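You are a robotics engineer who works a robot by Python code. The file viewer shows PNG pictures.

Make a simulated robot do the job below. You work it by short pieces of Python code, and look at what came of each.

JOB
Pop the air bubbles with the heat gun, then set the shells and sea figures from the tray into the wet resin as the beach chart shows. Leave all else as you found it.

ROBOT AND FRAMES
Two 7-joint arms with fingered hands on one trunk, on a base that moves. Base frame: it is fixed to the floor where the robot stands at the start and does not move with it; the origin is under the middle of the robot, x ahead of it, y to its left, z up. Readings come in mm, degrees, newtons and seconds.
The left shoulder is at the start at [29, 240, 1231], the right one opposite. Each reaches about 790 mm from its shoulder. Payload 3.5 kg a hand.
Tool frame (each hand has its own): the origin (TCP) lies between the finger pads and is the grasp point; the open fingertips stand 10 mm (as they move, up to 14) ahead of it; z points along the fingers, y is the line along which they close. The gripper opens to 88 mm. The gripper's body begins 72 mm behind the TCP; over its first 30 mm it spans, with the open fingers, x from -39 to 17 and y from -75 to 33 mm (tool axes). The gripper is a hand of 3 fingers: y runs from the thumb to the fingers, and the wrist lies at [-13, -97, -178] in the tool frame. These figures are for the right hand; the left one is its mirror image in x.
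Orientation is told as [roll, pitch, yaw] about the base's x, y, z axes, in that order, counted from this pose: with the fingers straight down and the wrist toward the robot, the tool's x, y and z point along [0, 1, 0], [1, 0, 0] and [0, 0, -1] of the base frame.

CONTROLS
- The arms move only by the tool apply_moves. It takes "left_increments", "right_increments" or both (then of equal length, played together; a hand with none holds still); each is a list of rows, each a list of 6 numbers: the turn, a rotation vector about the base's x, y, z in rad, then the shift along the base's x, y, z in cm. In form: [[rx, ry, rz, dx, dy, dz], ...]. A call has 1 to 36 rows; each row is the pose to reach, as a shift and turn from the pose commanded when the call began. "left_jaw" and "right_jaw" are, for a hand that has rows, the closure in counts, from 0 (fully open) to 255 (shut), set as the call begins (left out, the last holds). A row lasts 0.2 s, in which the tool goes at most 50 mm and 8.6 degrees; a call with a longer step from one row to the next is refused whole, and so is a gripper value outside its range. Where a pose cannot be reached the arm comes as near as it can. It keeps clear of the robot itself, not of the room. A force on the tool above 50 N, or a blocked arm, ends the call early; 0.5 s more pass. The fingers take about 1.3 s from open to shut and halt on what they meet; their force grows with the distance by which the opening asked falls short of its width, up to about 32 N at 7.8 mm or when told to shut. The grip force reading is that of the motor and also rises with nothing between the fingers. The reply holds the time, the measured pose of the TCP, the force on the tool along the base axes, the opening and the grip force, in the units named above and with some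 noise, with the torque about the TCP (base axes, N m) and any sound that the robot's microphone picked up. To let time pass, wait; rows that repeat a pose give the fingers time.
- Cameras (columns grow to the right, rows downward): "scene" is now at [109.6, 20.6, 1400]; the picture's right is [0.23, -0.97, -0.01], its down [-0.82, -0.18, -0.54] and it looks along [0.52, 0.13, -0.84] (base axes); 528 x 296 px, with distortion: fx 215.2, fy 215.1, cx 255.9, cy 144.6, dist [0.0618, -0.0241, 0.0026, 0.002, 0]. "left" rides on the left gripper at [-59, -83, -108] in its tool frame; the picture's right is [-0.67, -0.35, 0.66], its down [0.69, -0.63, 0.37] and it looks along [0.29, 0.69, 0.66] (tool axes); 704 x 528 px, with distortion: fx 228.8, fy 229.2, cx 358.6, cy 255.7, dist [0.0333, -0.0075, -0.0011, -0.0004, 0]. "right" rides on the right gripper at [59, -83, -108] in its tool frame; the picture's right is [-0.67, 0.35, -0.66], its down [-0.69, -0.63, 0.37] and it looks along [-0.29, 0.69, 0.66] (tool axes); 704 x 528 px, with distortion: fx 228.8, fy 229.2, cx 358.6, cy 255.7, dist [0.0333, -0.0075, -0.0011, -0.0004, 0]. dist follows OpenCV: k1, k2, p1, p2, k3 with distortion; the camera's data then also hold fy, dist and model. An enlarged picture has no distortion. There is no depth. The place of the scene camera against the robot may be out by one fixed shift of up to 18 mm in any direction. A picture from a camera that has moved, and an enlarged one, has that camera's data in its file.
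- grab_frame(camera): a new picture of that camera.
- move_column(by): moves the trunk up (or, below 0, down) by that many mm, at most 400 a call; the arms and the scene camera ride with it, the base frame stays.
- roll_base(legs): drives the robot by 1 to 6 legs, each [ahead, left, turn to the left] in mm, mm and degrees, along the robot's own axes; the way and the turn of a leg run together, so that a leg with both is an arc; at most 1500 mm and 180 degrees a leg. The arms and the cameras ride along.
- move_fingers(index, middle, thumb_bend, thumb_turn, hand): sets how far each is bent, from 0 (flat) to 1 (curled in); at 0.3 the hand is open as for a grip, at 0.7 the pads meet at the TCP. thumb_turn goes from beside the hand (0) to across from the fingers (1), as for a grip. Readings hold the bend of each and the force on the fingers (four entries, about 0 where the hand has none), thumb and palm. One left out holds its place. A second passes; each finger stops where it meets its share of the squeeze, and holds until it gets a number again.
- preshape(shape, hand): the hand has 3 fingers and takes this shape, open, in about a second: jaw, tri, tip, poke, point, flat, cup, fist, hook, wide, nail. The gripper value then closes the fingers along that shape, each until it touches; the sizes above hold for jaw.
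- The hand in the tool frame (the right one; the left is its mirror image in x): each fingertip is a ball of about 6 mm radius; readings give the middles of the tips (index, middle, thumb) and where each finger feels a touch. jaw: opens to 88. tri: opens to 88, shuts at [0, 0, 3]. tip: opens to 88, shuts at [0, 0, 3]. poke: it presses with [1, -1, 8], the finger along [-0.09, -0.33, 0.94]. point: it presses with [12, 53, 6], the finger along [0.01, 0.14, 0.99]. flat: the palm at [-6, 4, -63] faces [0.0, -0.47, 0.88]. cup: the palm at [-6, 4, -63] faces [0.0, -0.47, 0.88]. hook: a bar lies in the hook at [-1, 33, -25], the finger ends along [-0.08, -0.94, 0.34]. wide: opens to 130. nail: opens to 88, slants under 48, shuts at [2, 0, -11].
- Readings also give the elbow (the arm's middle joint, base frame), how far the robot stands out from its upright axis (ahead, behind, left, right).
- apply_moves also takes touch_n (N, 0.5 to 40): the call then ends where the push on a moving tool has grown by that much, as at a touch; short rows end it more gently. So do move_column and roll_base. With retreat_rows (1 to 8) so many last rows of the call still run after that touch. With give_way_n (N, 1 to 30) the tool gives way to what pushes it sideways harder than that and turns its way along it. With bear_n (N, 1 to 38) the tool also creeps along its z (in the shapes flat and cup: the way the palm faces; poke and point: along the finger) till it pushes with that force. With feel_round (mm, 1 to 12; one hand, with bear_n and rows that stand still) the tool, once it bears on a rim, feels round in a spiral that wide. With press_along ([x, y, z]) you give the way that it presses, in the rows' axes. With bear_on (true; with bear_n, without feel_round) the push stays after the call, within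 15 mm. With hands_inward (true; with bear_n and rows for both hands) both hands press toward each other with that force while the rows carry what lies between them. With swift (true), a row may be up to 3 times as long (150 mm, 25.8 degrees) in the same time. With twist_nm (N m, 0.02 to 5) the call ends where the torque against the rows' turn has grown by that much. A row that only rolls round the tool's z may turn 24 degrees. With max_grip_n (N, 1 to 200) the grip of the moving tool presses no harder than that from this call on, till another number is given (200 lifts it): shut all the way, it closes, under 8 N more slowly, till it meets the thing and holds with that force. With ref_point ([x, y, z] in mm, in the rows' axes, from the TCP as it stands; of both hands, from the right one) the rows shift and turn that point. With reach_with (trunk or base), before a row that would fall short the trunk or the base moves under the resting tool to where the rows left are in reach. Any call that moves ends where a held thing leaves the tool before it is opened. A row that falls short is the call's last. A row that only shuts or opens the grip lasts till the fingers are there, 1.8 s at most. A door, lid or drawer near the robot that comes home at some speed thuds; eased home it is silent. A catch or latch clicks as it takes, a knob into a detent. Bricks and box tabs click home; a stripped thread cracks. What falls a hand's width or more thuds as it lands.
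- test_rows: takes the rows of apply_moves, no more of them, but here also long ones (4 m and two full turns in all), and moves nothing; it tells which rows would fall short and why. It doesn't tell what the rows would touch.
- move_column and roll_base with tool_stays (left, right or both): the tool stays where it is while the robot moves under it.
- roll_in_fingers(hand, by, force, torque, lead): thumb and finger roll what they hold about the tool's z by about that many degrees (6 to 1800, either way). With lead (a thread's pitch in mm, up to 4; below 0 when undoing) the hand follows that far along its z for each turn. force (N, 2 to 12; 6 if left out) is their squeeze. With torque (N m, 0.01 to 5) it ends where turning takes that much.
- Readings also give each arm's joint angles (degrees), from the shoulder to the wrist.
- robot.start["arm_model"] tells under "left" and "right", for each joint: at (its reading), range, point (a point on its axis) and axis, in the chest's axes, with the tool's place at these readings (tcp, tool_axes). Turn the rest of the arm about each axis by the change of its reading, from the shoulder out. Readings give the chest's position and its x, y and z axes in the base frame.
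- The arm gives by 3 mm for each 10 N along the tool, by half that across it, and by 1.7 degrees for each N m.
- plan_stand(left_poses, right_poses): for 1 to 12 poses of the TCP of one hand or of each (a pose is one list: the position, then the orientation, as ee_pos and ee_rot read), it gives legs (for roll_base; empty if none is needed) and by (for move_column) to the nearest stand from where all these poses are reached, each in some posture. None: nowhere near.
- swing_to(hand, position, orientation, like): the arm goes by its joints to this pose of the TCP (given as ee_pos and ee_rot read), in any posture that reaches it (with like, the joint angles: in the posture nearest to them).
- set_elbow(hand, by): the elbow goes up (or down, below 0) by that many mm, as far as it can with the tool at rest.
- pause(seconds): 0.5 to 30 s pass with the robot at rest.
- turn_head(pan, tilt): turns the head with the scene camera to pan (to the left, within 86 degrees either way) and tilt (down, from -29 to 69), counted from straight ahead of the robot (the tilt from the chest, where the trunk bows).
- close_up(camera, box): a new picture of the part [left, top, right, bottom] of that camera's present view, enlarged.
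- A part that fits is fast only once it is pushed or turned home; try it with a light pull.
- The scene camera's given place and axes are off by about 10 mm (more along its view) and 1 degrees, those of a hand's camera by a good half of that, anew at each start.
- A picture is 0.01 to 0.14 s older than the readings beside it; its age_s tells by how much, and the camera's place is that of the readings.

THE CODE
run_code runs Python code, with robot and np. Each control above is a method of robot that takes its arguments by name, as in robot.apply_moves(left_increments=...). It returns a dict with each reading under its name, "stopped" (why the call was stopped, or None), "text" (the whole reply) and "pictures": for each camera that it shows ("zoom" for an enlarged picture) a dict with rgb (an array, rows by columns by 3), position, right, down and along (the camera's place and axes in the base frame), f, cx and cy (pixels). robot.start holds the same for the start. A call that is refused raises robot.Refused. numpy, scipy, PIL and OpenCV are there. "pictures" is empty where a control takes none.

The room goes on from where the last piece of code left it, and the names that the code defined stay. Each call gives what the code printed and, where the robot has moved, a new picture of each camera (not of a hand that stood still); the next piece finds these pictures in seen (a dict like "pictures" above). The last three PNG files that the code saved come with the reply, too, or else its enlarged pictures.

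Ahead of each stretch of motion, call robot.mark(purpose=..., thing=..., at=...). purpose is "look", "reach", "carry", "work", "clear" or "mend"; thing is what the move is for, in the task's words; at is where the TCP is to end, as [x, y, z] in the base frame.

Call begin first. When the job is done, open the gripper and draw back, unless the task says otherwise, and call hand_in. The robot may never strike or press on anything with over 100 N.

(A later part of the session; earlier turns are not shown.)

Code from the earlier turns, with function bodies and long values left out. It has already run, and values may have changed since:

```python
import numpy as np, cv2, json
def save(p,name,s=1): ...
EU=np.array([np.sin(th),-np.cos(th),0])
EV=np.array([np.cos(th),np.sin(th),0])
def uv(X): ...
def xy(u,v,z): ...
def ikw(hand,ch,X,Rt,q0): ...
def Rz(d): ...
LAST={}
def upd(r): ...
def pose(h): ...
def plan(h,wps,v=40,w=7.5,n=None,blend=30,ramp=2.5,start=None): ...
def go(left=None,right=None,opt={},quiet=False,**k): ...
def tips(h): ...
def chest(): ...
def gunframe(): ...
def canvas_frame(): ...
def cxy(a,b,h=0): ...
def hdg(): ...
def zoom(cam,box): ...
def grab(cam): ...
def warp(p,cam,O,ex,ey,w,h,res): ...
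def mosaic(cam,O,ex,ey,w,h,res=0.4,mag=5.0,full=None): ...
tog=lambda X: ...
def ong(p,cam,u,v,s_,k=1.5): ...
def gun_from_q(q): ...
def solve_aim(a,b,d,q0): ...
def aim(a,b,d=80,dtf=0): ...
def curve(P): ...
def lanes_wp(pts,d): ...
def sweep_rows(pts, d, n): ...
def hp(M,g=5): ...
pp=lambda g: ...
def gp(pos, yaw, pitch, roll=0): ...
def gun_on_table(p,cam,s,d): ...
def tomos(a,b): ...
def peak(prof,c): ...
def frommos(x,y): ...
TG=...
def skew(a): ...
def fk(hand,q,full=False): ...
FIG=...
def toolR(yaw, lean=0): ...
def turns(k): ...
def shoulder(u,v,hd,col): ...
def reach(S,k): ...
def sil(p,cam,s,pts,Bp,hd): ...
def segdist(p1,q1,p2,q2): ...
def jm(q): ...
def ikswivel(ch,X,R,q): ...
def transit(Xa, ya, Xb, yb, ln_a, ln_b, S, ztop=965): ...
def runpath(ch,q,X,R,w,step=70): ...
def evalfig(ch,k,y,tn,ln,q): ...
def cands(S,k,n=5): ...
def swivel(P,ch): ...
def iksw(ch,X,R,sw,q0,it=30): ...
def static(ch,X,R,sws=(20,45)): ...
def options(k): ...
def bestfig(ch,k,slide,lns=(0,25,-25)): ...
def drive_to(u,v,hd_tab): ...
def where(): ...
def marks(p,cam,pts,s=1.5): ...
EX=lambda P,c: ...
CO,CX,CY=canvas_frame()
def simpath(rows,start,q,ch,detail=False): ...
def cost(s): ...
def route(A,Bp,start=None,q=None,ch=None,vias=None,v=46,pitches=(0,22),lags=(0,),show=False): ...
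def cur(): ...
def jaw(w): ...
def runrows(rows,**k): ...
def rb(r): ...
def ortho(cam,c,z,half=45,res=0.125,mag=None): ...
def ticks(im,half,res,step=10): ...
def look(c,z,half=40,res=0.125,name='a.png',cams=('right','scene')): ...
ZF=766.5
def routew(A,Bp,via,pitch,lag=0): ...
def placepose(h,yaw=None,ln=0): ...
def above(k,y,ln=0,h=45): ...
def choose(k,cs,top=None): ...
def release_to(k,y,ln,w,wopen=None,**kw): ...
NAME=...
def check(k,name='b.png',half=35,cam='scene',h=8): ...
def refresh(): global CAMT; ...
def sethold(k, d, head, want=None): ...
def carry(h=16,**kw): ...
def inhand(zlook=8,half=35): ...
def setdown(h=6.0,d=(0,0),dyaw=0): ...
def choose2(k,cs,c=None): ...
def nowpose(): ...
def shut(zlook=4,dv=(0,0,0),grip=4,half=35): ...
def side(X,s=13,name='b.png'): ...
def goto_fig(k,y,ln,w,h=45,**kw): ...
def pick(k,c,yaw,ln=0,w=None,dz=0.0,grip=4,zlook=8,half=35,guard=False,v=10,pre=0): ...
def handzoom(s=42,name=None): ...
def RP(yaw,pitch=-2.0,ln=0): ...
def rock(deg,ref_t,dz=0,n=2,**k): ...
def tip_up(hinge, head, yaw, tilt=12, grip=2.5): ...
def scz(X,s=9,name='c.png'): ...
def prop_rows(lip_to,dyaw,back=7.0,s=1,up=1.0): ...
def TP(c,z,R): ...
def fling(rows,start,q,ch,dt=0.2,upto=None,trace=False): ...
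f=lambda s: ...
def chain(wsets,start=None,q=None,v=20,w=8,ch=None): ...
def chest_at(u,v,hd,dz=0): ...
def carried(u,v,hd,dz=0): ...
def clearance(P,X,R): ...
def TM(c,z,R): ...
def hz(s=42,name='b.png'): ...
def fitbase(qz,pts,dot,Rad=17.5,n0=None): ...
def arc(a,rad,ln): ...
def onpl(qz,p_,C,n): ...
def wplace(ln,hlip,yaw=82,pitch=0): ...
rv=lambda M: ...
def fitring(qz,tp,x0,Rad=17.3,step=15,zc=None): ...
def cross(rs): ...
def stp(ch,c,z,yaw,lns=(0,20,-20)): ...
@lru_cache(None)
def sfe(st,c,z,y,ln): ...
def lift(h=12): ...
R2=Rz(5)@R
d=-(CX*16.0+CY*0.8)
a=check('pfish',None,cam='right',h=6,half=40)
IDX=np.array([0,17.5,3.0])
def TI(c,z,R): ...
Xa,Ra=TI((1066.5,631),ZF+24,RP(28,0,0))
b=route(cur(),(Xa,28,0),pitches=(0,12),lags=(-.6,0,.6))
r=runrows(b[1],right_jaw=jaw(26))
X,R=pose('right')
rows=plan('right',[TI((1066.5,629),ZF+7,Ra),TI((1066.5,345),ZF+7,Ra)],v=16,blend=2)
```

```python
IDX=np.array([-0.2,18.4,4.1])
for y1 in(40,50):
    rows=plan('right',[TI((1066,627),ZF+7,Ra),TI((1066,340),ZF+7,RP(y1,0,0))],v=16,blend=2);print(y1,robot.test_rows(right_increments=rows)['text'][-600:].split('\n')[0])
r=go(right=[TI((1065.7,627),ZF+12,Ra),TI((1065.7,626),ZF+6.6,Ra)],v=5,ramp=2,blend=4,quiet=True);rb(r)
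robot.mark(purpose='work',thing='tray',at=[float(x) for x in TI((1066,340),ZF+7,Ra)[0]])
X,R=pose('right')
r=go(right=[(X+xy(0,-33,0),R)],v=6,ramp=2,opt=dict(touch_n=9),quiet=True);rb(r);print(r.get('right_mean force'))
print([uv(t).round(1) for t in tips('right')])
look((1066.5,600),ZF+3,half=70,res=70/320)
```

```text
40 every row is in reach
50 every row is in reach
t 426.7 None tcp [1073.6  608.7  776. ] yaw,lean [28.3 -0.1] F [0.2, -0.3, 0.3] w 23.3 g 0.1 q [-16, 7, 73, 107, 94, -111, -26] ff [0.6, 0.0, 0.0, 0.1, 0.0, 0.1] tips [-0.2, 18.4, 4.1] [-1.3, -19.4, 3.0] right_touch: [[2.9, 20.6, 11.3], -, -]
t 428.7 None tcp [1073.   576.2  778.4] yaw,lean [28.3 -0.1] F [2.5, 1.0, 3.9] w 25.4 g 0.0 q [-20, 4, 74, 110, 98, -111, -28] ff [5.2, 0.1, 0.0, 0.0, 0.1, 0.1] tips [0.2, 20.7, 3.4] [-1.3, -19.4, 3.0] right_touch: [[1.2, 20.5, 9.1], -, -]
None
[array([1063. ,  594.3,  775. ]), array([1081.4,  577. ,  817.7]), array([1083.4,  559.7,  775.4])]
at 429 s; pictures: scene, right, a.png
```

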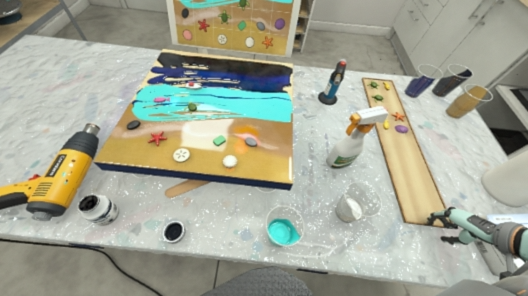

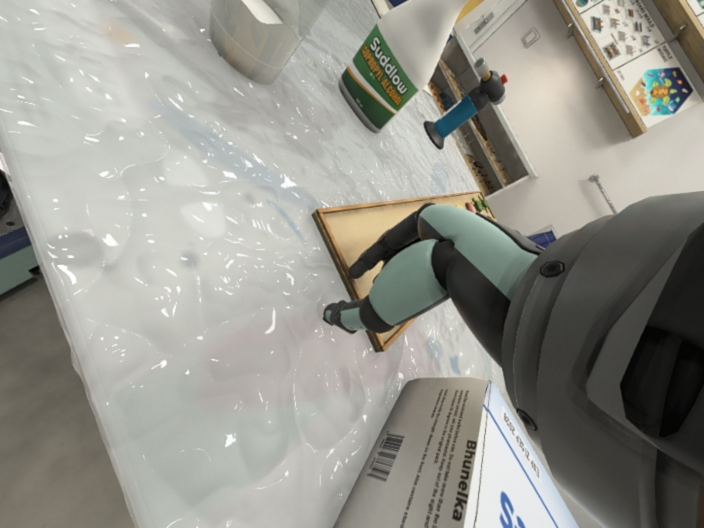

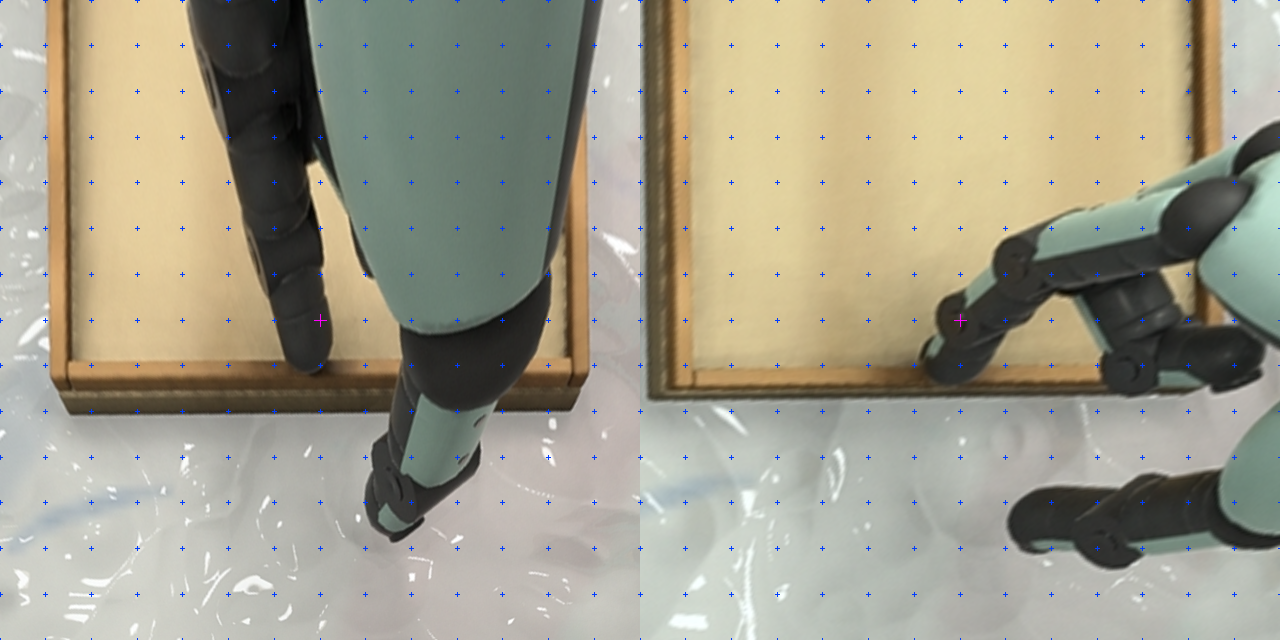

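```python
X,R=pose('right');I0=X+R@IDX;R1=RP(39,0,0)
r=go(right=[(I0+xy(1.5,-205,0)-R1@IDX,R1)],v=13,ramp=3,opt=dict(bear_n=3.6),quiet=True);rb(r)
print([uv(t).round(1) for t in tips('right')])
look((1066.5,390),ZF+3,half=70,res=70/320)
im=mosaic('scene',xy(940,340,ZF+3),EU,EV,260,900,res=0.8);save(im,'b.png',1)
```

```text
t 433.0 stopped=stopped in row 19 (left hand): the arm was blocked; the commanded pose is now the measured one
 l [212.6, -15.9, 859.6] [-4.1, -0.1, -22.7] F[0.5, 0.4, 0.7] T[0.0, 0.0, 0.03] w99.4 g0.1 q[-21, 68, 22, 90, 140, -99, -53]
 r [619.5, -962.2, 779.8] [-0.5, -0.5, 51.4] F[1.3, 0.9, 0.7] T[0.04, 0.01, -0.01] w22.9 g0.1 q[-42, -11, 78, 110, 120, -116, -53]
 right_touch: [[3.2, 19.7, 9.3], -, -]
 right joints allow a turn about the tool's z of: [0.0, -170.0]
 the right upper arm leant on something, up to 50 N
 hardest press of base, trunk or arm so far: 46 N
 stops so far: 1
 stopped in row 19 (left hand): the arm was blocked; the commanded pose is now the measured one
t 433.0 stopped in row 19 (left hand): the arm was blocked; the commanded pose is now the measured one tcp [1077.6  385.3  779.8] yaw,lean [38.3  0.5] F [1.3, 0.9, 0.7] w 22.9 g 0.1 q [-42, -11, 78, 110, 120, -116, -53] ff [1.8, 0.0, 0.0, 0.0, 0.0, 0.1] tips [1.4, 19.0, 3.9] [-1.3, -19.4, 3.0] right_touch: [[3.2, 19.7, 9.3], -, -]
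[array([1064.7,  399.4,  776.1]), array([1085.5,  387.1,  819.1]), array([1090.6,  370.9,  776.6])]
at 433 s; hardest press of base, trunk or arm so far: 46 N; pictures: scene, right, a.png, b.png
```

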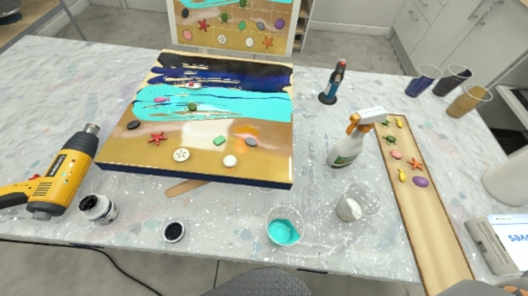

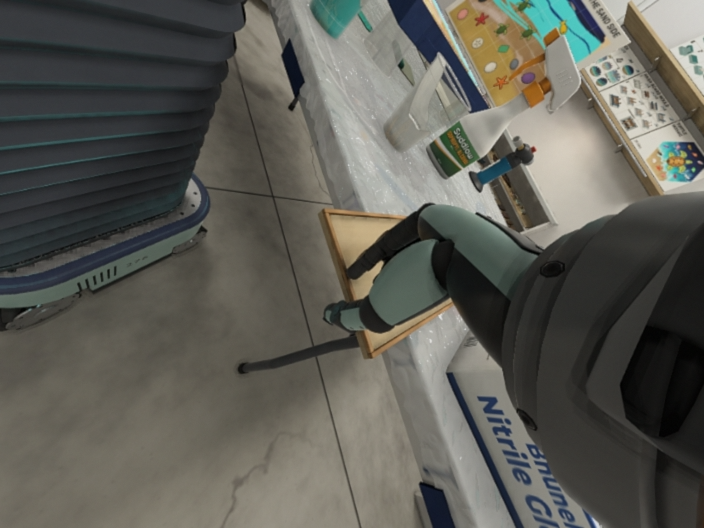

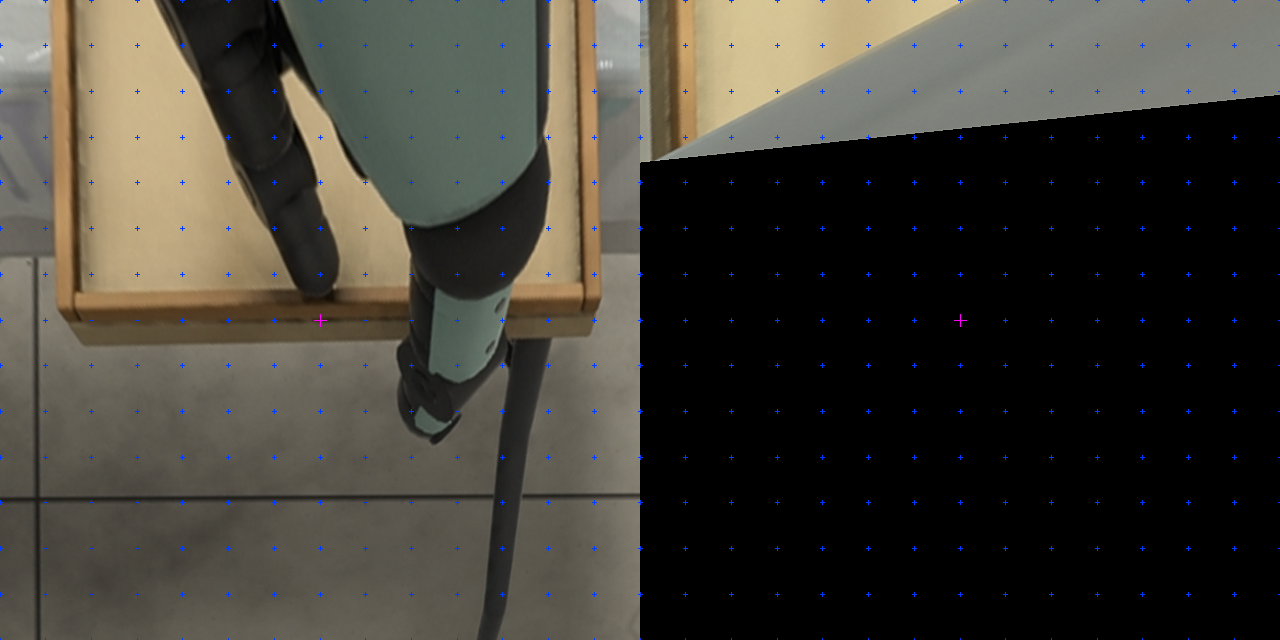

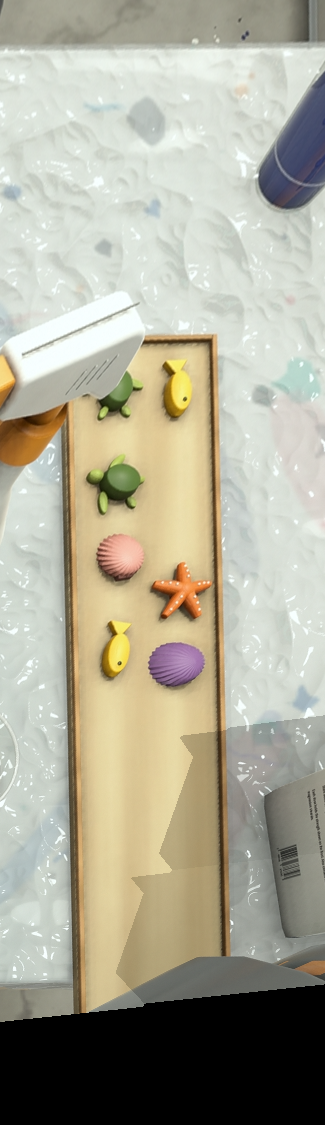

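```python
print(r['text'])
print('elbow',uv(LAST['right_elbow']),'chest',uv(chest()[0]),where())
pl=grab('left');save(pl,'a.png',1.5)
ch=chest();X,R=pose('right');q=np.array(LAST['right_joint angles'])
qq,e,P=ikw('right',ch,X,R,q);print('swivel',swivel(P,ch),[uv(p).round() for p in P])
for sw in(20,40,60,80,100):
    qq,e,P=iksw(ch,X,R,sw,q);print(sw,qq.round(),round(e,1),uv(P[3]).round(),jm(qq))
print(robot.start['arm_model']['right'])
```

```text
t: 433.0
left_ee_pos: [212.6, -15.9, 859.6]
left_ee_rot: [-4.1, -0.1, -22.7]
left_wrist_force: [0.5, 0.4, 0.7]
left_torque: [0.0, 0.0, 0.03]
left_width: 99.4
left_grasp_force: 0.1
left_shape: wide
left_bend: [0.27, 0.27, 0.09, 0.98]
left_finger forces: [0.1, 0.0, 0.1, 0.0, 0.0, 0.1]
left_fingertips: [[-5.1, 54.9, -1.0], [9.2, 55.2, 0.7], [-0.5, -56.3, -1.8]]
left_joint angles: [-21.1, 67.8, 21.5, 90.4, 139.5, -98.8, -52.6]
left_elbow: [2.1, -208.4, 1076.2]
right_ee_pos: [619.5, -962.2, 779.8]
right_ee_rot: [-0.5, -0.5, 51.4]
right_wrist_force: [1.3, 0.9, 0.7]
right_torque: [0.04, 0.01, -0.01]
right_width: 22.9
right_grasp_force: 0.1
right_shape: tip
right_bend: [0.57, 0.93, 0.59, 1.0]
right_finger forces: [1.8, 0.0, 0.0, 0.0, 0.0, 0.1]
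right_fingertips: [[1.4, 19.0, 3.9], [-7.7, -3.2, -39.3], [-1.3, -19.4, 3.0]]
right_touch: [[3.2, 19.7, 9.3], -, -]
right_joint angles: [-42.1, -10.9, 77.5, 109.9, 120.4, -116.2, -53.0]
right_elbow: [370.8, -840.3, 964.8]
right joints allow a turn about the tool's z of: [0.0, -170.0]
the right upper arm leant on something, up to 50 N
trunk travel left (down, up): [-250.0, 205.0]
robot x, y, heading: [375.4, -577.6, 42.8]
stands out: [314.0, 250.0, 668.0, 536.0]
chest position: [370.9, -575.0, 1174.6]
chest axes: [[0.7258, 0.6789, -0.1114], [-0.6832, 0.7302, -0.001], [0.0807, 0.0769, 0.9938]]
head pan, tilt: [-24.9, 50.1]
hardest press of base, trunk or arm so far: 46 N
stops so far: 1
stopped in row 19 (left hand): the arm was blocked; the commanded pose is now the measured one
elbow [902.5 170.7 964.8] chest [ 644.1  230.9 1174.6] (array([648., 235.]), 29.7)
swivel 57.230524152239234 [array([ 775.,  350., 1172.]), array([ 838.,  372., 1178.]), array([ 848.,  309., 1115.]), array([899., 170., 962.]), array([987., 206., 946.]), array([1147.,  315.,  957.]), array([1127.,  341.,  913.])]
20 [ -16.   -2.  110.  104.  163. -163.   28.] 192.0 [907. 278. 897.] (np.float64(1.0), 5)
40 [ -26.  -12.   96.  110.  126. -141.  -41.] 0.0 [878. 222. 918.] (np.float64(11.331762525524052), 2)
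60 [ -44.  -10.   74.  110.  119. -113.  -54.] 0.0 [904. 163. 970.] (np.float64(12.76271852777341), 2)
80 [-59.  -3.  55. 109. 119. -89. -64.] 0.3 [ 942.  128. 1031.] (np.float64(6.595648248625444), 1)
100 [-65.  11.  37. 110. 126. -64. -77.] 79.6 [1001.  141. 1068.] (np.float64(1.0), 1)
{'at': [14.27, -3.76, -1.25, 130.22, 40.65, -130.1, 48.5], 'range': [[-66.0, 170.0], [-23.0, 147.0], [-147.0, 147.0], [2.0, 144.0], [-164.0, 164.0], [-164.0, 164.0], [-172.0, 172.0]], 'point': [[38.3, -172.8, 1.1], [43.2, -240.0, 1.7], [64.1, -233.3, -85.9], [140.9, -215.0, -283.5], [217.8, -209.4, -226.5], [332.3, -204.6, -69.4], [368.0, -204.7, -111.3]], 'axis': [[-0.0004, -0.9553, 0.2957], [-0.9688, -0.0729, -0.2368], [0.2316, 0.0739, -0.97], [0.1093, -0.9928, -0.0496], [0.5886, 0.0245, 0.808], [0.818, -0.5738, 0.0404], [0.649, -0.0002, -0.7608]], 'slides': [False, False, False, False, False, False, False], 'tcp': [439.7, -192.0, -241.1], 'tool_axes': [[0.0, 1.0, -0.0002], [0.9982, 0.0, 0.0604], [0.0604, -0.0002, -0.9982]]}
at 433 s; hardest press of base, trunk or arm so far: 46 N; pictures: a.png
```

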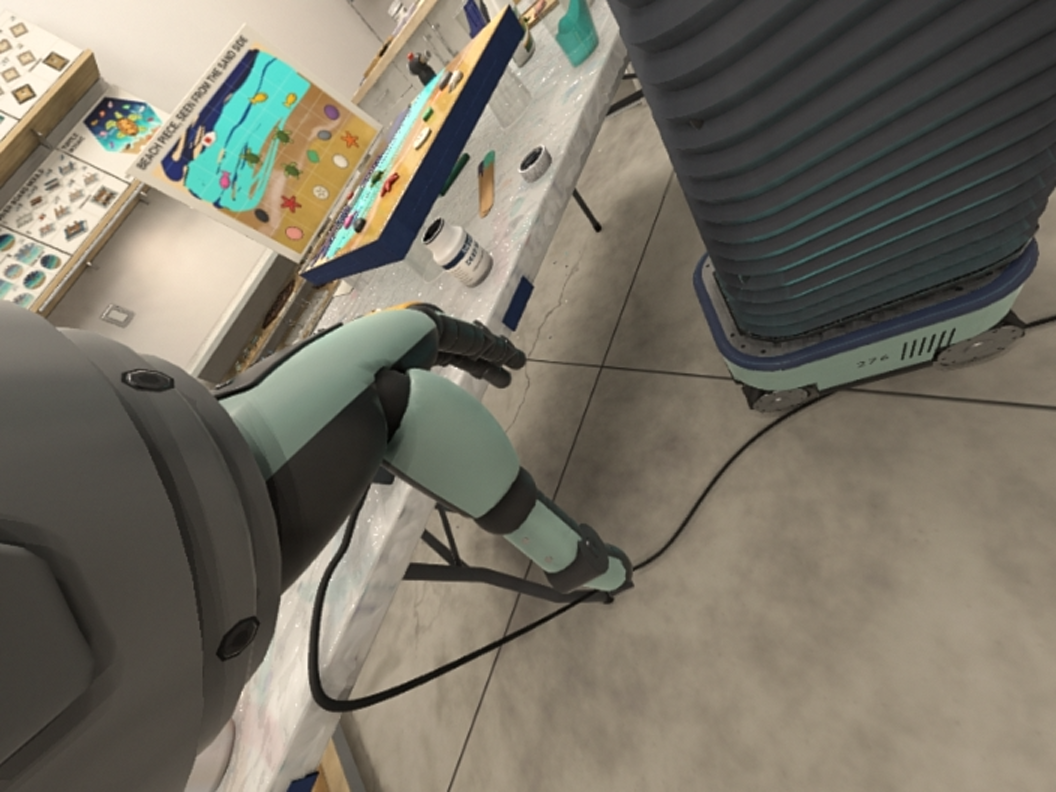

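```python
FIG.update(ya=(1080,925,-89),t1=(1031,924,93),t2=(1034,853,171),pink=(1034,793,81),ostar=(1085,765,91),yb=(1032,715,-100),purple=(1080,708,196))
st=(648,235,29.7)
J2={'yb':(-100,'yf1',-19),'ya':(-89,'yf2',0),'t1':(53,'tB',24),'t2':(131,'tC',50),'ostar':(19,'ostar',45),'pink':(81,'pink',115),'purple':(106,None,0)}
for k,(y,tg,y2) in J2.items():
    print(k,[(ln,round(sfe(st,FIG[k][:2],777,y,ln)),round(sfe(st,tuple(uv(cxy(*TG[tg][:2]))[:2].round()),882,y2,ln)) if tg else None) for ln in(-30,-20,-10,0,10,20,30,40)])
print('t2R',[(ln,round(sfe(st,FIG['t2'][:2],777,31,ln)),round(sfe(st,tuple(uv(cxy(*TG['tC'][:2]))[:2].round()),882,-50,ln))) for ln in(-40,-30,-20,0,20)])
for y in(-17,19,55,91,-53):
    print('ostar',y,round(sfe(st,FIG['ostar'][:2],777,y,0)),[(y+t,round(sfe(st,tuple(uv(cxy(*TG['ostar'][:2]))[:2].round()),882,y+t,0))) for t in(-46,26,98)])
```

```text
yb [(-30, 12, 21), (-20, 17, 21), (-10, 19, 23), (0, 3, 42), (10, -1, 44), (20, -302, 60), (30, -301, 50), (40, -283, 31)]
ya [(-30, 46, 17), (-20, 42, 25), (-10, 34, 28), (0, -3, 26), (10, -31, 29), (20, -61, 34), (30, -91, 19), (40, -121, 14)]
t1 [(-30, -115, 20), (-20, -84, 23), (-10, -53, 27), (0, -23, 37), (10, 60, 39), (20, 59, 47), (30, 41, 50), (40, 22, 31)]
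t2 [(-30, -104, 29), (-20, -86, 35), (-10, -70, 39), (0, -57, 42), (10, -46, 49), (20, -40, 60), (30, -36, 60), (40, -37, 44)]
ostar [(-30, -9, 46), (-20, 18, 33), (-10, 47, 24), (0, 60, 17), (10, 60, 15), (20, 59, 16), (30, 41, 21), (40, 22, 27)]
pink [(-30, -49, -58), (-20, -21, -32), (-10, 60, -5), (0, 60, 59), (10, 60, 60), (20, 59, 60), (30, 42, 60), (40, 22, 56)]
purple [(-30, -15, None), (-20, 6, None), (-10, 32, None), (0, 32, None), (10, 22, None), (20, 19, None), (30, -4, None), (40, -27, None)]
t2R [(-40, -50, -37), (-30, -21, -35), (-20, 60, -48), (0, 60, -226), (20, 59, -8)]
ostar -17 60 [(-63, -376), (9, 20), (81, 41)]
ostar 19 60 [(-27, -309), (45, 17), (117, 28)]
ostar 55 29 [(9, 20), (81, 41), (153, 14)]
ostar 91 27 [(45, 17), (117, 28), (189, -60)]
ostar -53 39 [(-99, -443), (-27, -309), (45, 17)]
at 433 s; hardest press of base, trunk or arm so far: 46 N; pictures: none, as the robot has not moved
```

```python
X,R=pose('right');Rk=RP(-9,0,0)
ws=[(X+xy(2,8,22),R),TP((1065,520),ZF+62,RP(22,0,0)),TP((1036,760),ZF+55,RP(-6,0,0)),TP((1034,790),ZF+34,Rk)]
chain([('in',ws)],v=34)
rows=plan('right',ws,v=34,w=6,blend=30)
robot.mark(purpose='reach',thing=NAME['pink'],at=[float(x) for x in xy(1034,791,ZF+10.3)])
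r=runrows(rows,right_jaw=jaw(41));rb(r);print([l for l in r['text'].split('\n') if 'leant' in l or 'hardest' in l])
look((1034,775),ZF+4,half=60,res=60/320);qz=hz(70)
```

```text
in {'err': 0.2, 'cl': (44, 'cam', 'spray'), 'jm': (13, 2), 'dq': 8, 'sw': 13, 'j6': 94, 'n': 15} [  4.  16.  57. 102.  48. -94.  16.]
t 437.3 None tcp [1035.7  789.9  799.8] yaw,lean [-9.2  0. ] F [-1.0, 0.0, 0.1] w 40.0 g 0.0 q [-8, 25, 46, 102, 52, -85, 27] ff [0.0, 0.0, 0.0, 0.0, 0.0, 0.0] tips [-1.0, 26.3, 3.6] [0.1, -27.3, 2.3]
['the right upper arm leant on something, up to 17 N', 'hardest press of base, trunk or arm so far: 46 N']
at 437 s; hardest press of base, trunk or arm so far: 46 N; pictures: scene, right, a.png, b.png
```

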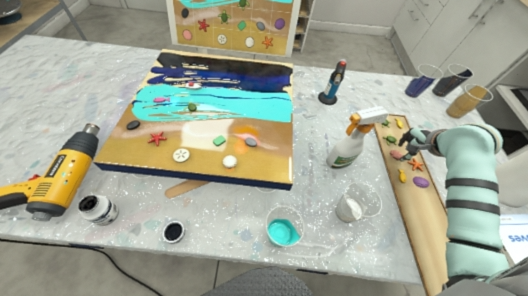

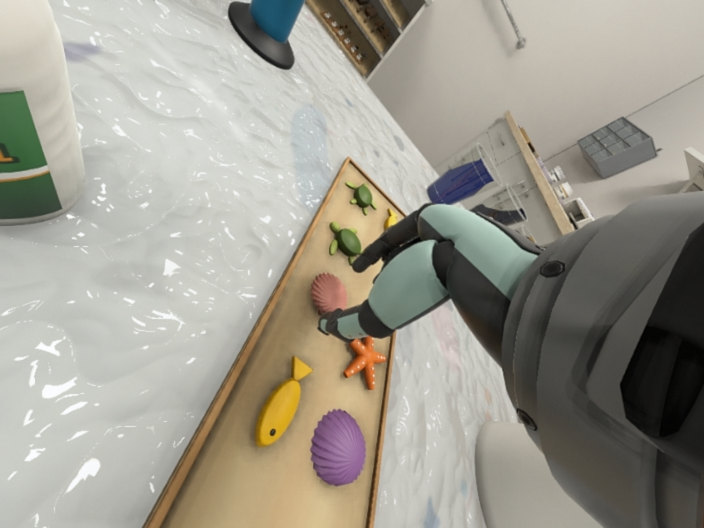

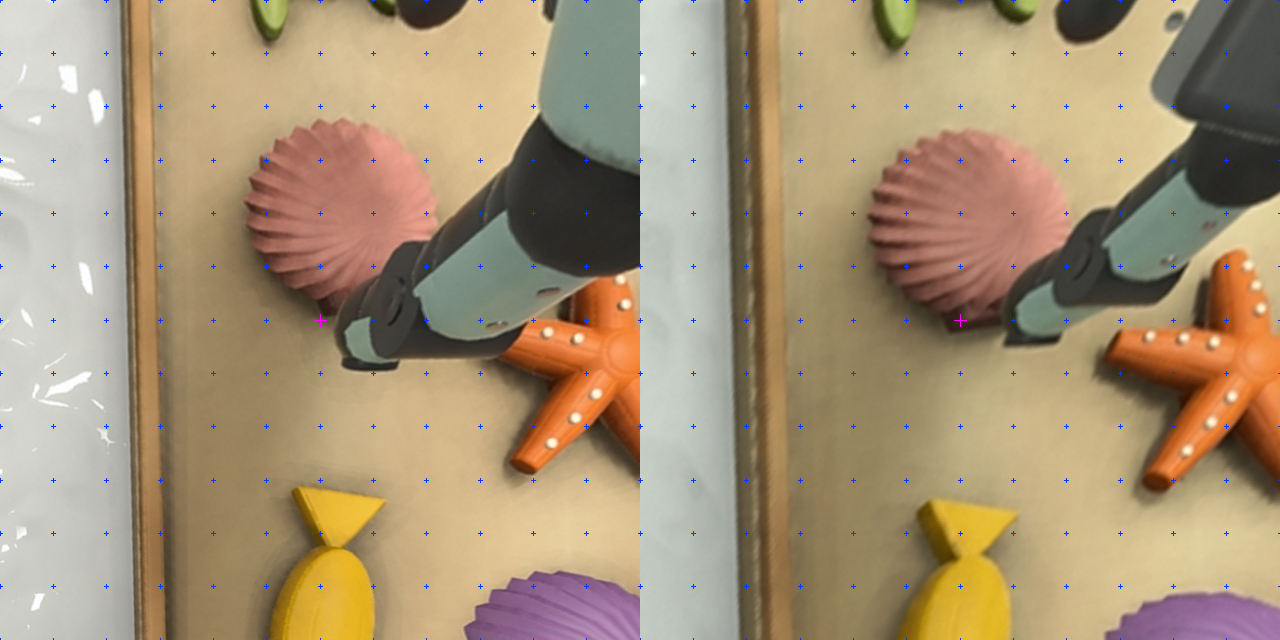

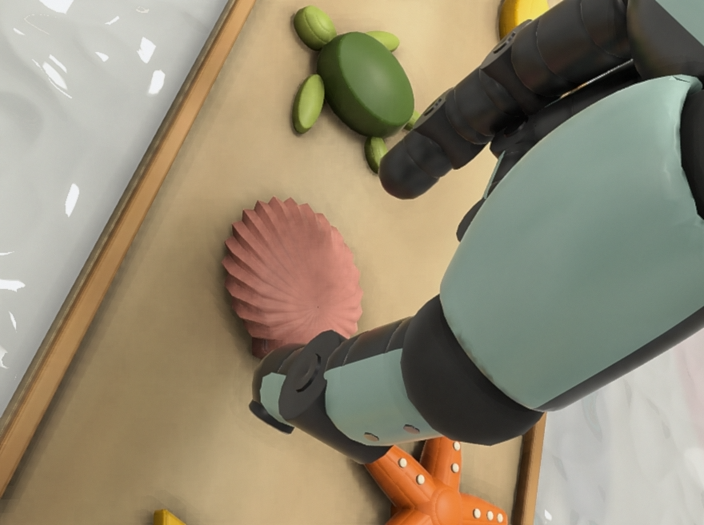

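```python
o=[ticks(ortho(cam,(1038,792),ZF+0.5,30,30/320)[0],30,30/320) for cam in('right','scene')];save(np.hstack(o),'a.png')
o=[ticks(ortho(cam,(1036,728),ZF+5,30,30/320)[0],30,30/320) for cam in('right','scene')];save(np.hstack(o),'b.png')
o=[ticks(ortho(cam,(1082,708),ZF+0.5,30,30/320)[0],30,30/320) for cam in('right','scene')];save(np.hstack(o),'c.png')
print(uv(grab('right')['position']),uv(grab('scene')['position']))
```

```text
[965.  716.  905.1] [ 616.   364.8 1342.4]
at 437 s; hardest press of base, trunk or arm so far: 46 N; pictures: a.png, b.png, c.png
```

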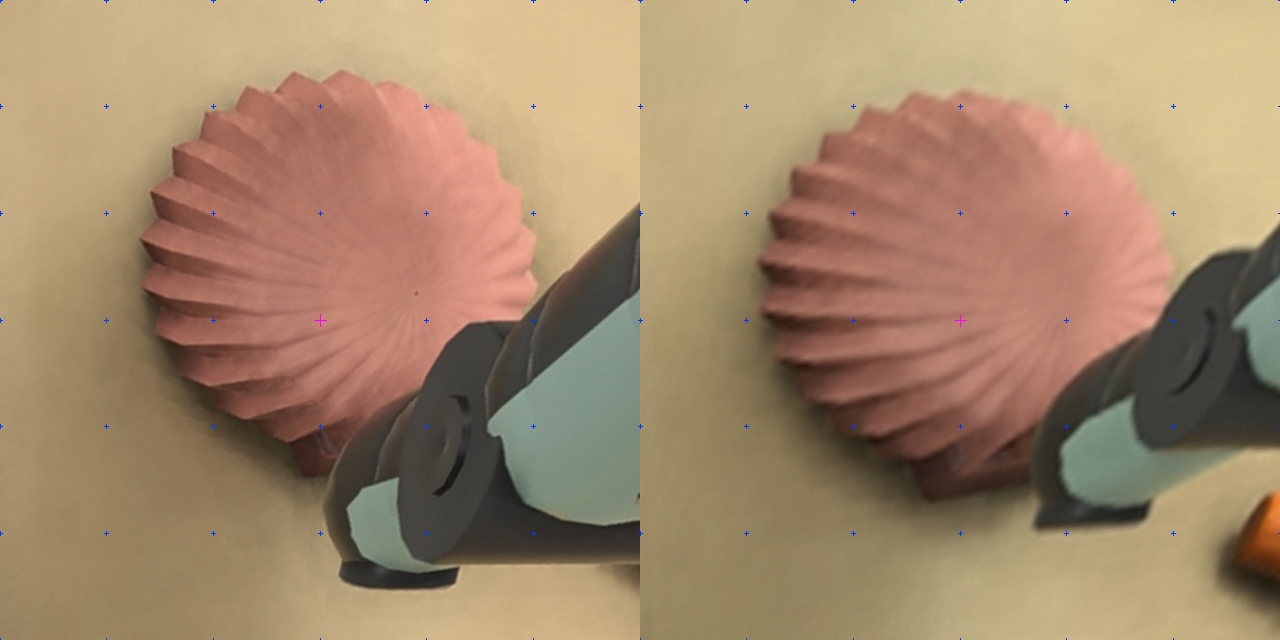

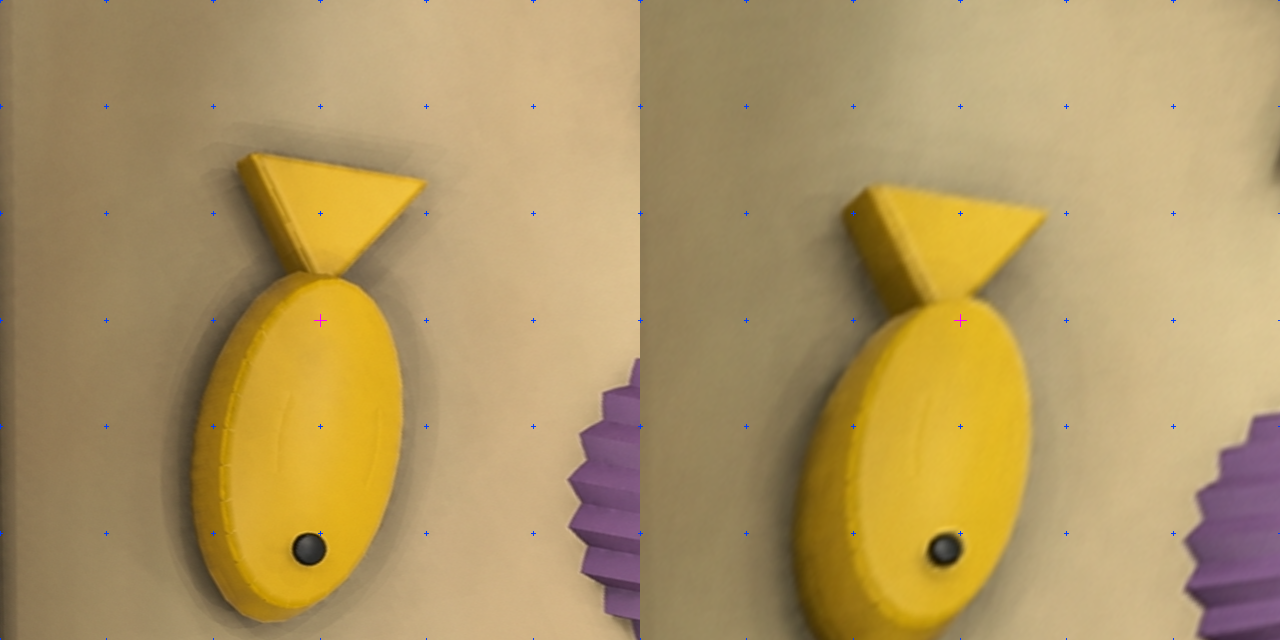

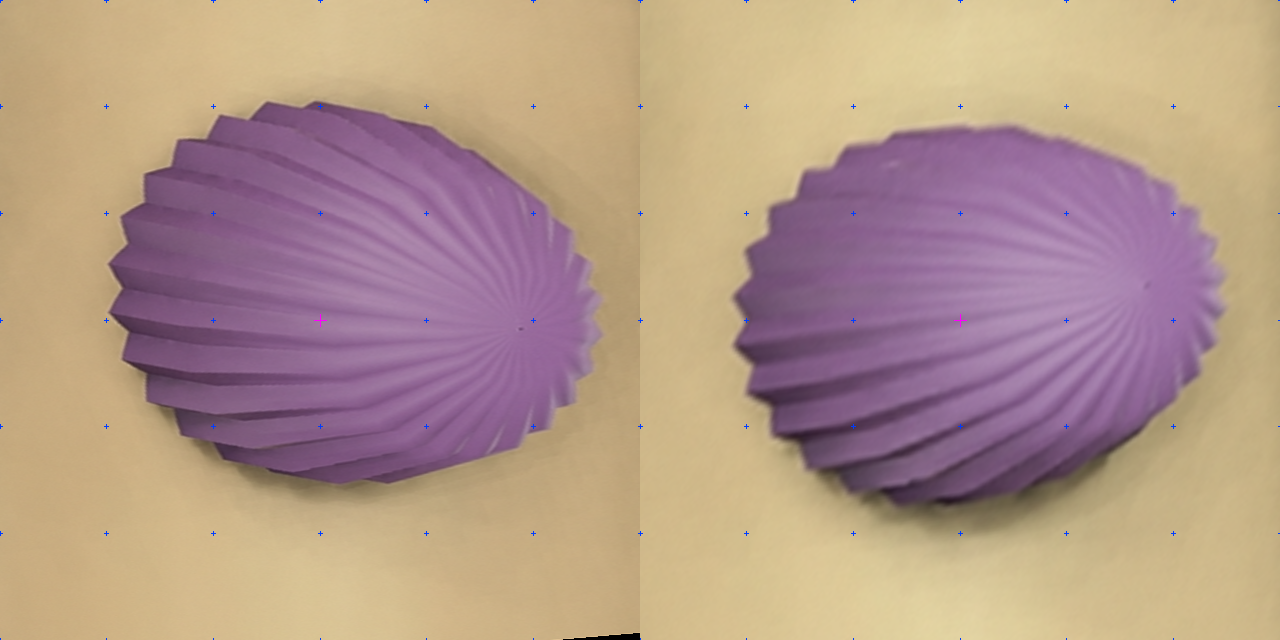

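```python
FIG['pink']=(1039,796,98);FIG['purple']=(1081,710.4,161)
robot.mark(purpose='work',thing=NAME['pink'],at=[float(x) for x in xy(1037,745,ZF+17)])
r=tip_up((1042,777.8),98,8,tilt=18,grip=2.5)
qz=hz(50);scz(xy(1039,790,ZF+8),9,'c.png')
```

```text
t 439.0 None tcp [1038.5  792.6  778.6] yaw,lean [ 7.9 -0.3] F [0.7, 0.7, -0.5] w 40.0 g 0.1 q [-10, 30, 44, 94, 66, -78, 5] ff [0.0, 0.0, 0.0, 0.0, 0.0, 0.1] tips [-1.0, 26.3, 3.6] [0.1, -27.3, 2.3]
t 439.9 None tcp [1038.6  794.2  778. ] yaw,lean [ 8.2 -0.2] F [1.5, 0.6, 0.6] w 27.4 g 2.4 q [-9, 30, 45, 93, 66, -78, 4] ff [1.5, 0.0, 0.1, 0.1, 1.1, 0.1] tips [-0.4, 20.3, 3.9] [0.4, -19.3, 2.9] right_touch: [[-1.6, 18.7, 6.2], -, [-1.5, -14.6, 3.4]]
t 441.0 None tcp [1038.8  799.2  785. ] yaw,lean [8.1 0.2] F [-0.3, 0.3, 3.5] w 26.1 g 2.1 q [-2, 41, 37, 84, 72, -99, 19] ff [4.3, 0.0, 0.0, 0.1, 3.7, 0.0] tips [0.6, 20.1, 3.7] [0.4, -19.3, 2.9] right_touch: [[-2.1, 18.9, 8.3], -, [-1.1, -15.3, 2.7]]
[array([1035.7,  816.9,  775.2]), array([1045.9,  811.2,  826.7]), array([1041.1,  780.1,  788.2])]
at 441 s; hardest press of base, trunk or arm so far: 46 N; pictures: scene, right, b.png, c.png
```

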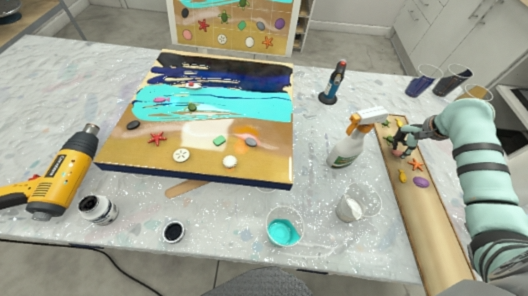

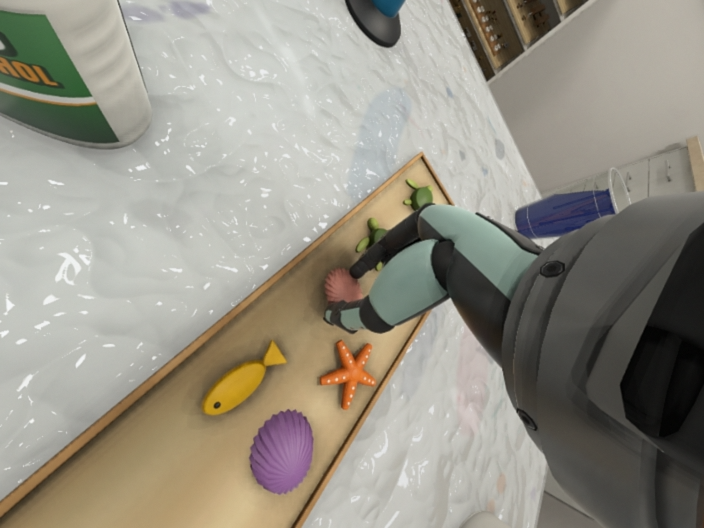

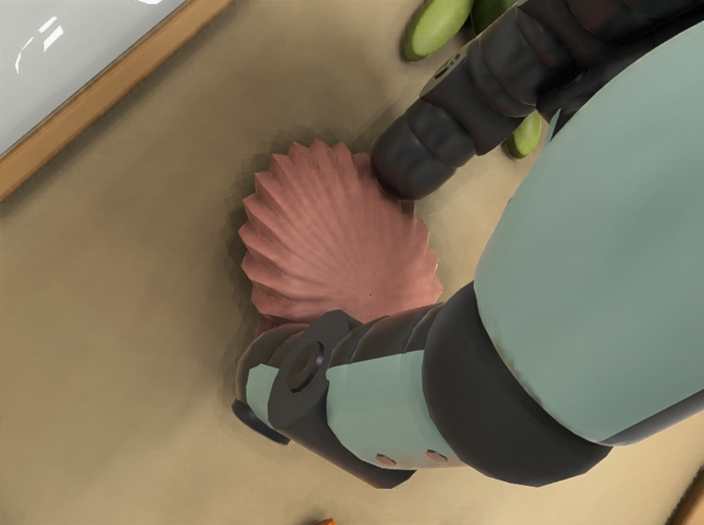

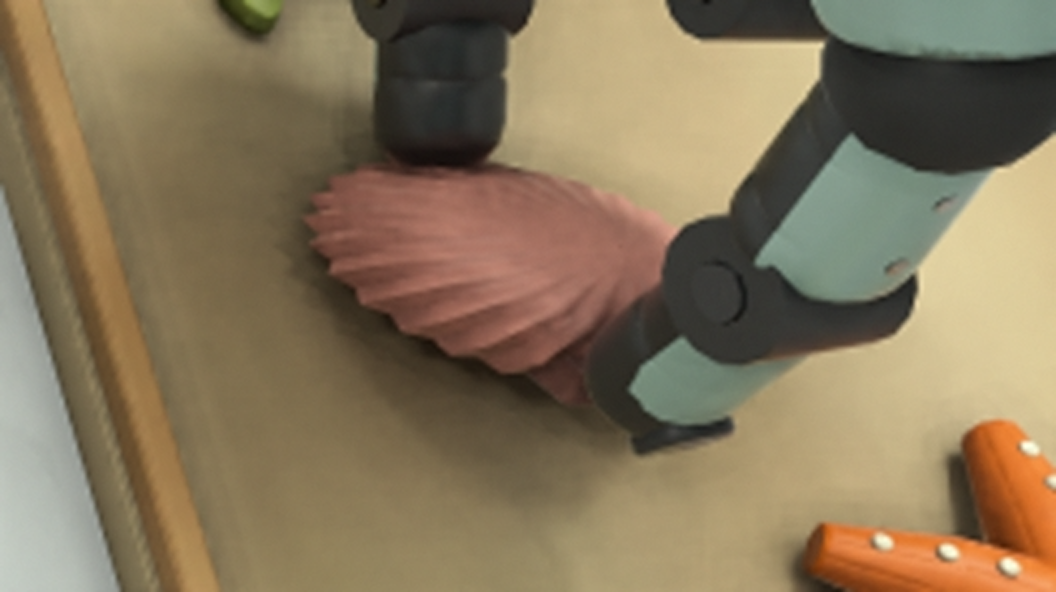

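```python
LT=np.array([0,23.2,10.5]);HT=np.array([0,-14.5,10.5])
def prop(hinge_to,yaw,t0=18,t1=15.3,up=0.8,via=(),v=10,w=4):
    X,R=pose('right');zl=(X+R@LT)[2]+up
    def P(hg,y,t,dz=0,th=None):
        Rr=RP(y,t);Rh=RP(y,t1);e=(Rh@(LT-HT))*[1,1,0];L=xy(hg[0],hg[1],zl+dz)+e
        return (L-Rr@LT,Rr)
    ws=[(X+[0,0,up],R)]+[P(h,y,t0) for h,y in via]+[P(hinge_to,yaw,t0),P(hinge_to,yaw,t1)]
    r=go(right=ws,v=v,w=w,blend=(14 if via else 1),ramp=2,quiet=True);rb(r);X,R=pose('right');print('lip',uv(X+R@LT),'hinge',uv(X+R@HT));return r
X,R=pose('right');print(uv(X+R@LT),uv(X+R@HT))
r=prop((1036,728.3),0)
qz=hz(50);scz(xy(1036,738,ZF+8),10,'c.png');look((1036,738),ZF+5,half=40)
```

```text
[1036.2  817.8  767.8] [1041.2  782.3  779.5]
t 442.8 None tcp [1036.2  743.8  786.6] yaw,lean [ 0.2 -0.1] F [2.1, -0.2, 3.1] w 25.3 g 2.2 q [-12, 33, 42, 99, 69, -99, 28] ff [4.7, 0.1, 0.0, 0.0, 1.7, 0.0] tips [0.0, 19.5, 2.9] [0.6, -18.3, 2.8] right_touch: [[-2.4, 20.0, 9.2], -, [-1.2, -12.3, 3.5]]
lip [1036.2  763.4  770.4] hinge [1036.3  727.   780.3]
at 443 s; hardest press of base, trunk or arm so far: 46 N; pictures: scene, right, b.png, c.png, a.png
```

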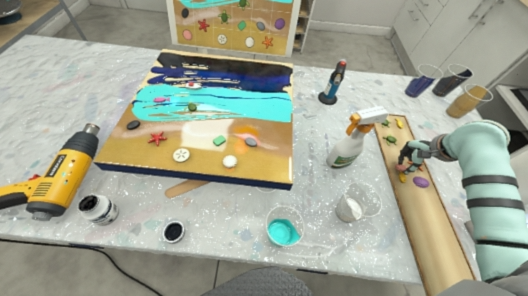

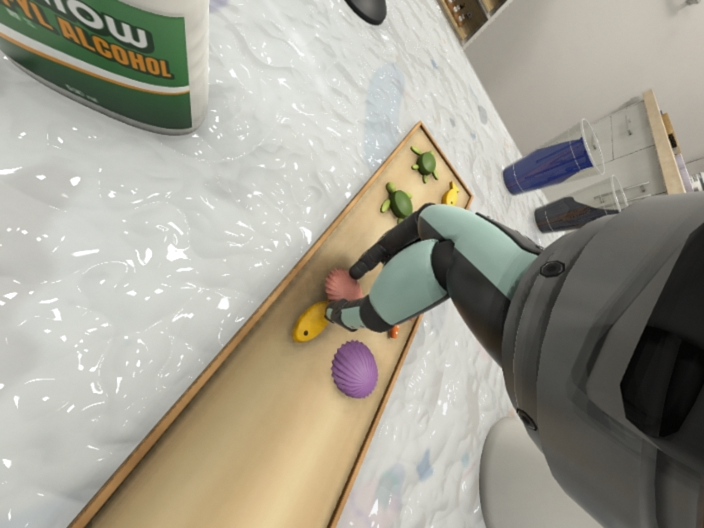

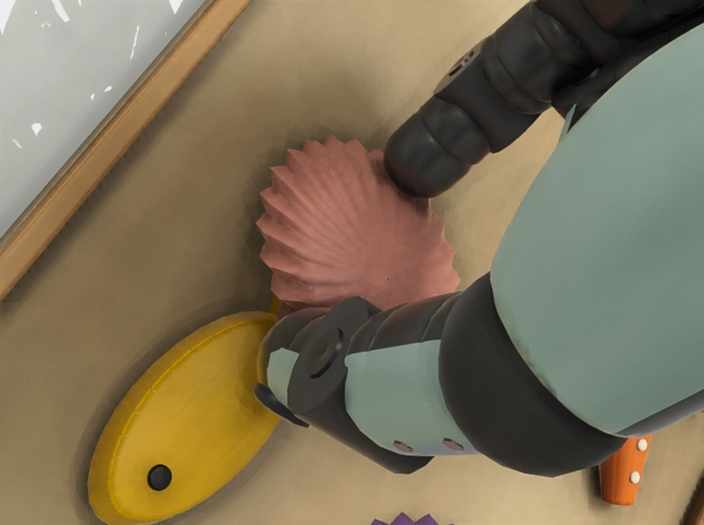

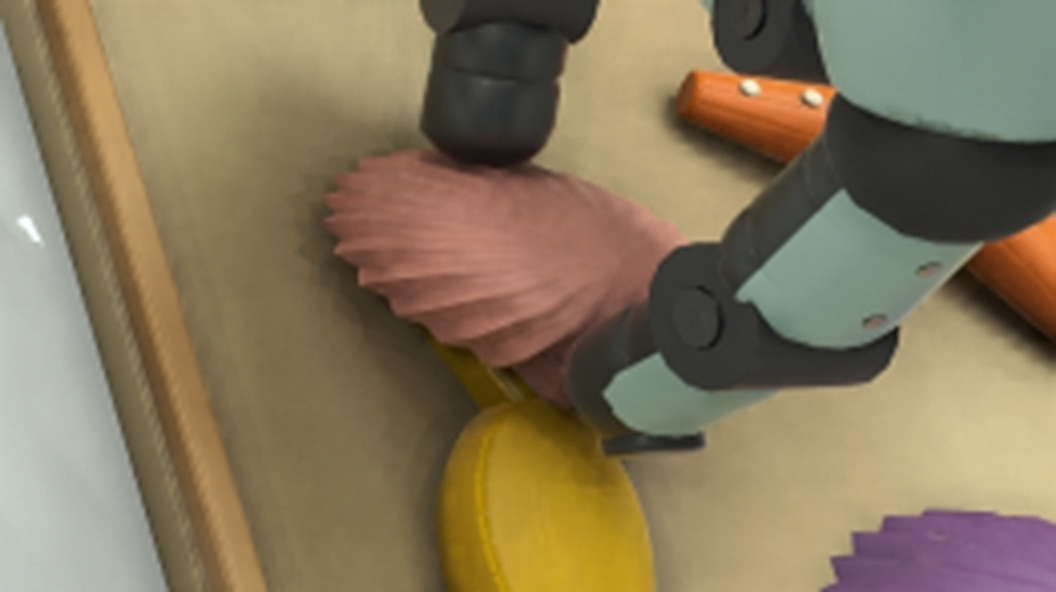

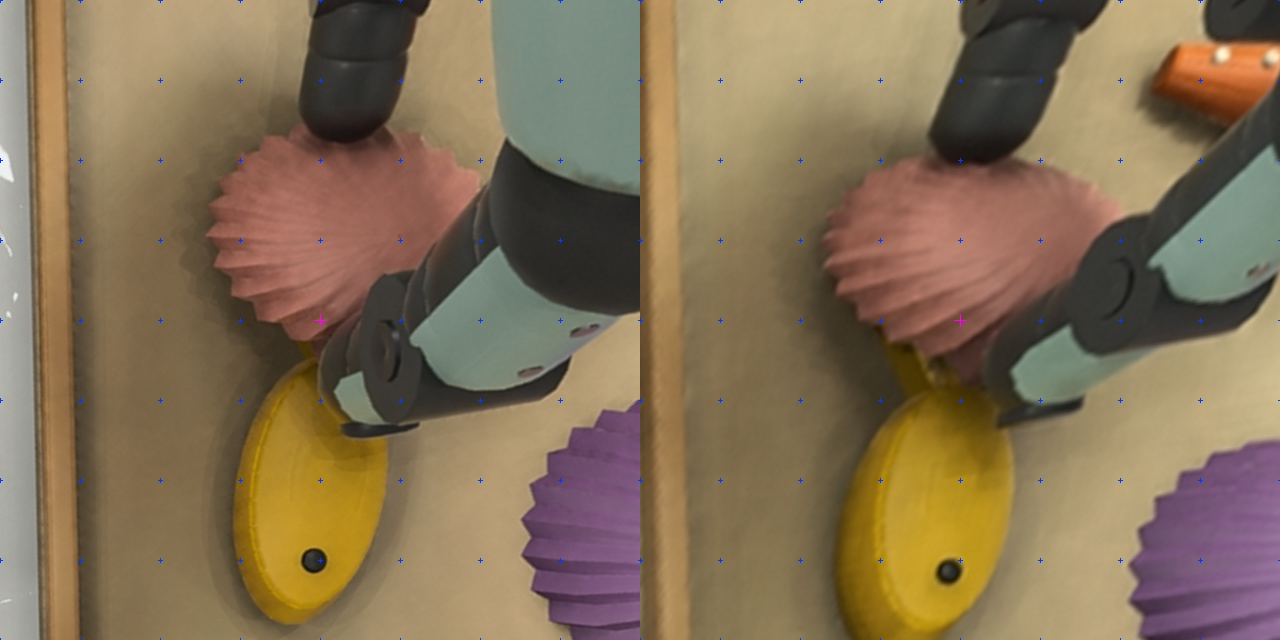

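```python
r=upd(robot.apply_moves(right_increments=[[0,0,0,*map(float,xy(-2.5,0,-0.3)/10)]]*2));
r=upd(robot.apply_moves(right_increments=[[0.]*6],right_jaw=jaw(36)));rb(r)
look((1036,738),ZF+5,half=40,name='c.png')
X,R=pose('right');Rk=RP(90,0,0)
robot.mark(purpose='reach',thing=NAME['pink'],at=[float(x) for x in xy(1037,746,ZF+10.3)])
ws=[(X+[0,0,14],RP(6,12)),TP((1037,746),ZF+30,RP(45,4)),TP((1037,746),ZF+26,Rk)]
chain([('turn',ws)],v=12)
r=go(right=ws,v=12,w=8,blend=10,ramp=2,opt=dict(right_jaw=jaw(42)),quiet=True);rb(r)
look((1036,742),ZF+5,half=40);qz=hz(60)
```

```text
t 445.1 None tcp [1034.8  744.8  785.3] yaw,lean [ 0.1 -0. ] F [0.1, -0.6, 0.1] w 34.7 g 0.1 q [-12, 33, 41, 99, 69, -99, 29] ff [0.0, 0.1, 0.1, 0.0, 0.0, 0.0] tips [0.0, 24.5, 2.5] [0.8, -23.7, 3.8]
   turn {'err': 0.1, 'cl': (68, 'cam', 'spray'), 'jm': (40, 5), 'dq': 9, 'sw': 51, 'j6': 93, 'n': 14} [  -6.   49.   37.   68.  124. -122.  -57.]
t 448.1 None tcp [1035.9  745.2  793.6] yaw,lean [90.  -0.1] F [-0.4, 0.6, 1.2] w 39.5 g 0.0 q [-7, 49, 37, 69, 124, -121, -57] ff [0.0, 0.0, 0.0, 0.1, 0.0, 0.1] tips [0.0, 26.3, 2.8] [-0.5, -27.5, 2.7]
at 448 s; hardest press of base, trunk or arm so far: 46 N; pictures: scene, right, c.png, a.png, b.png
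```

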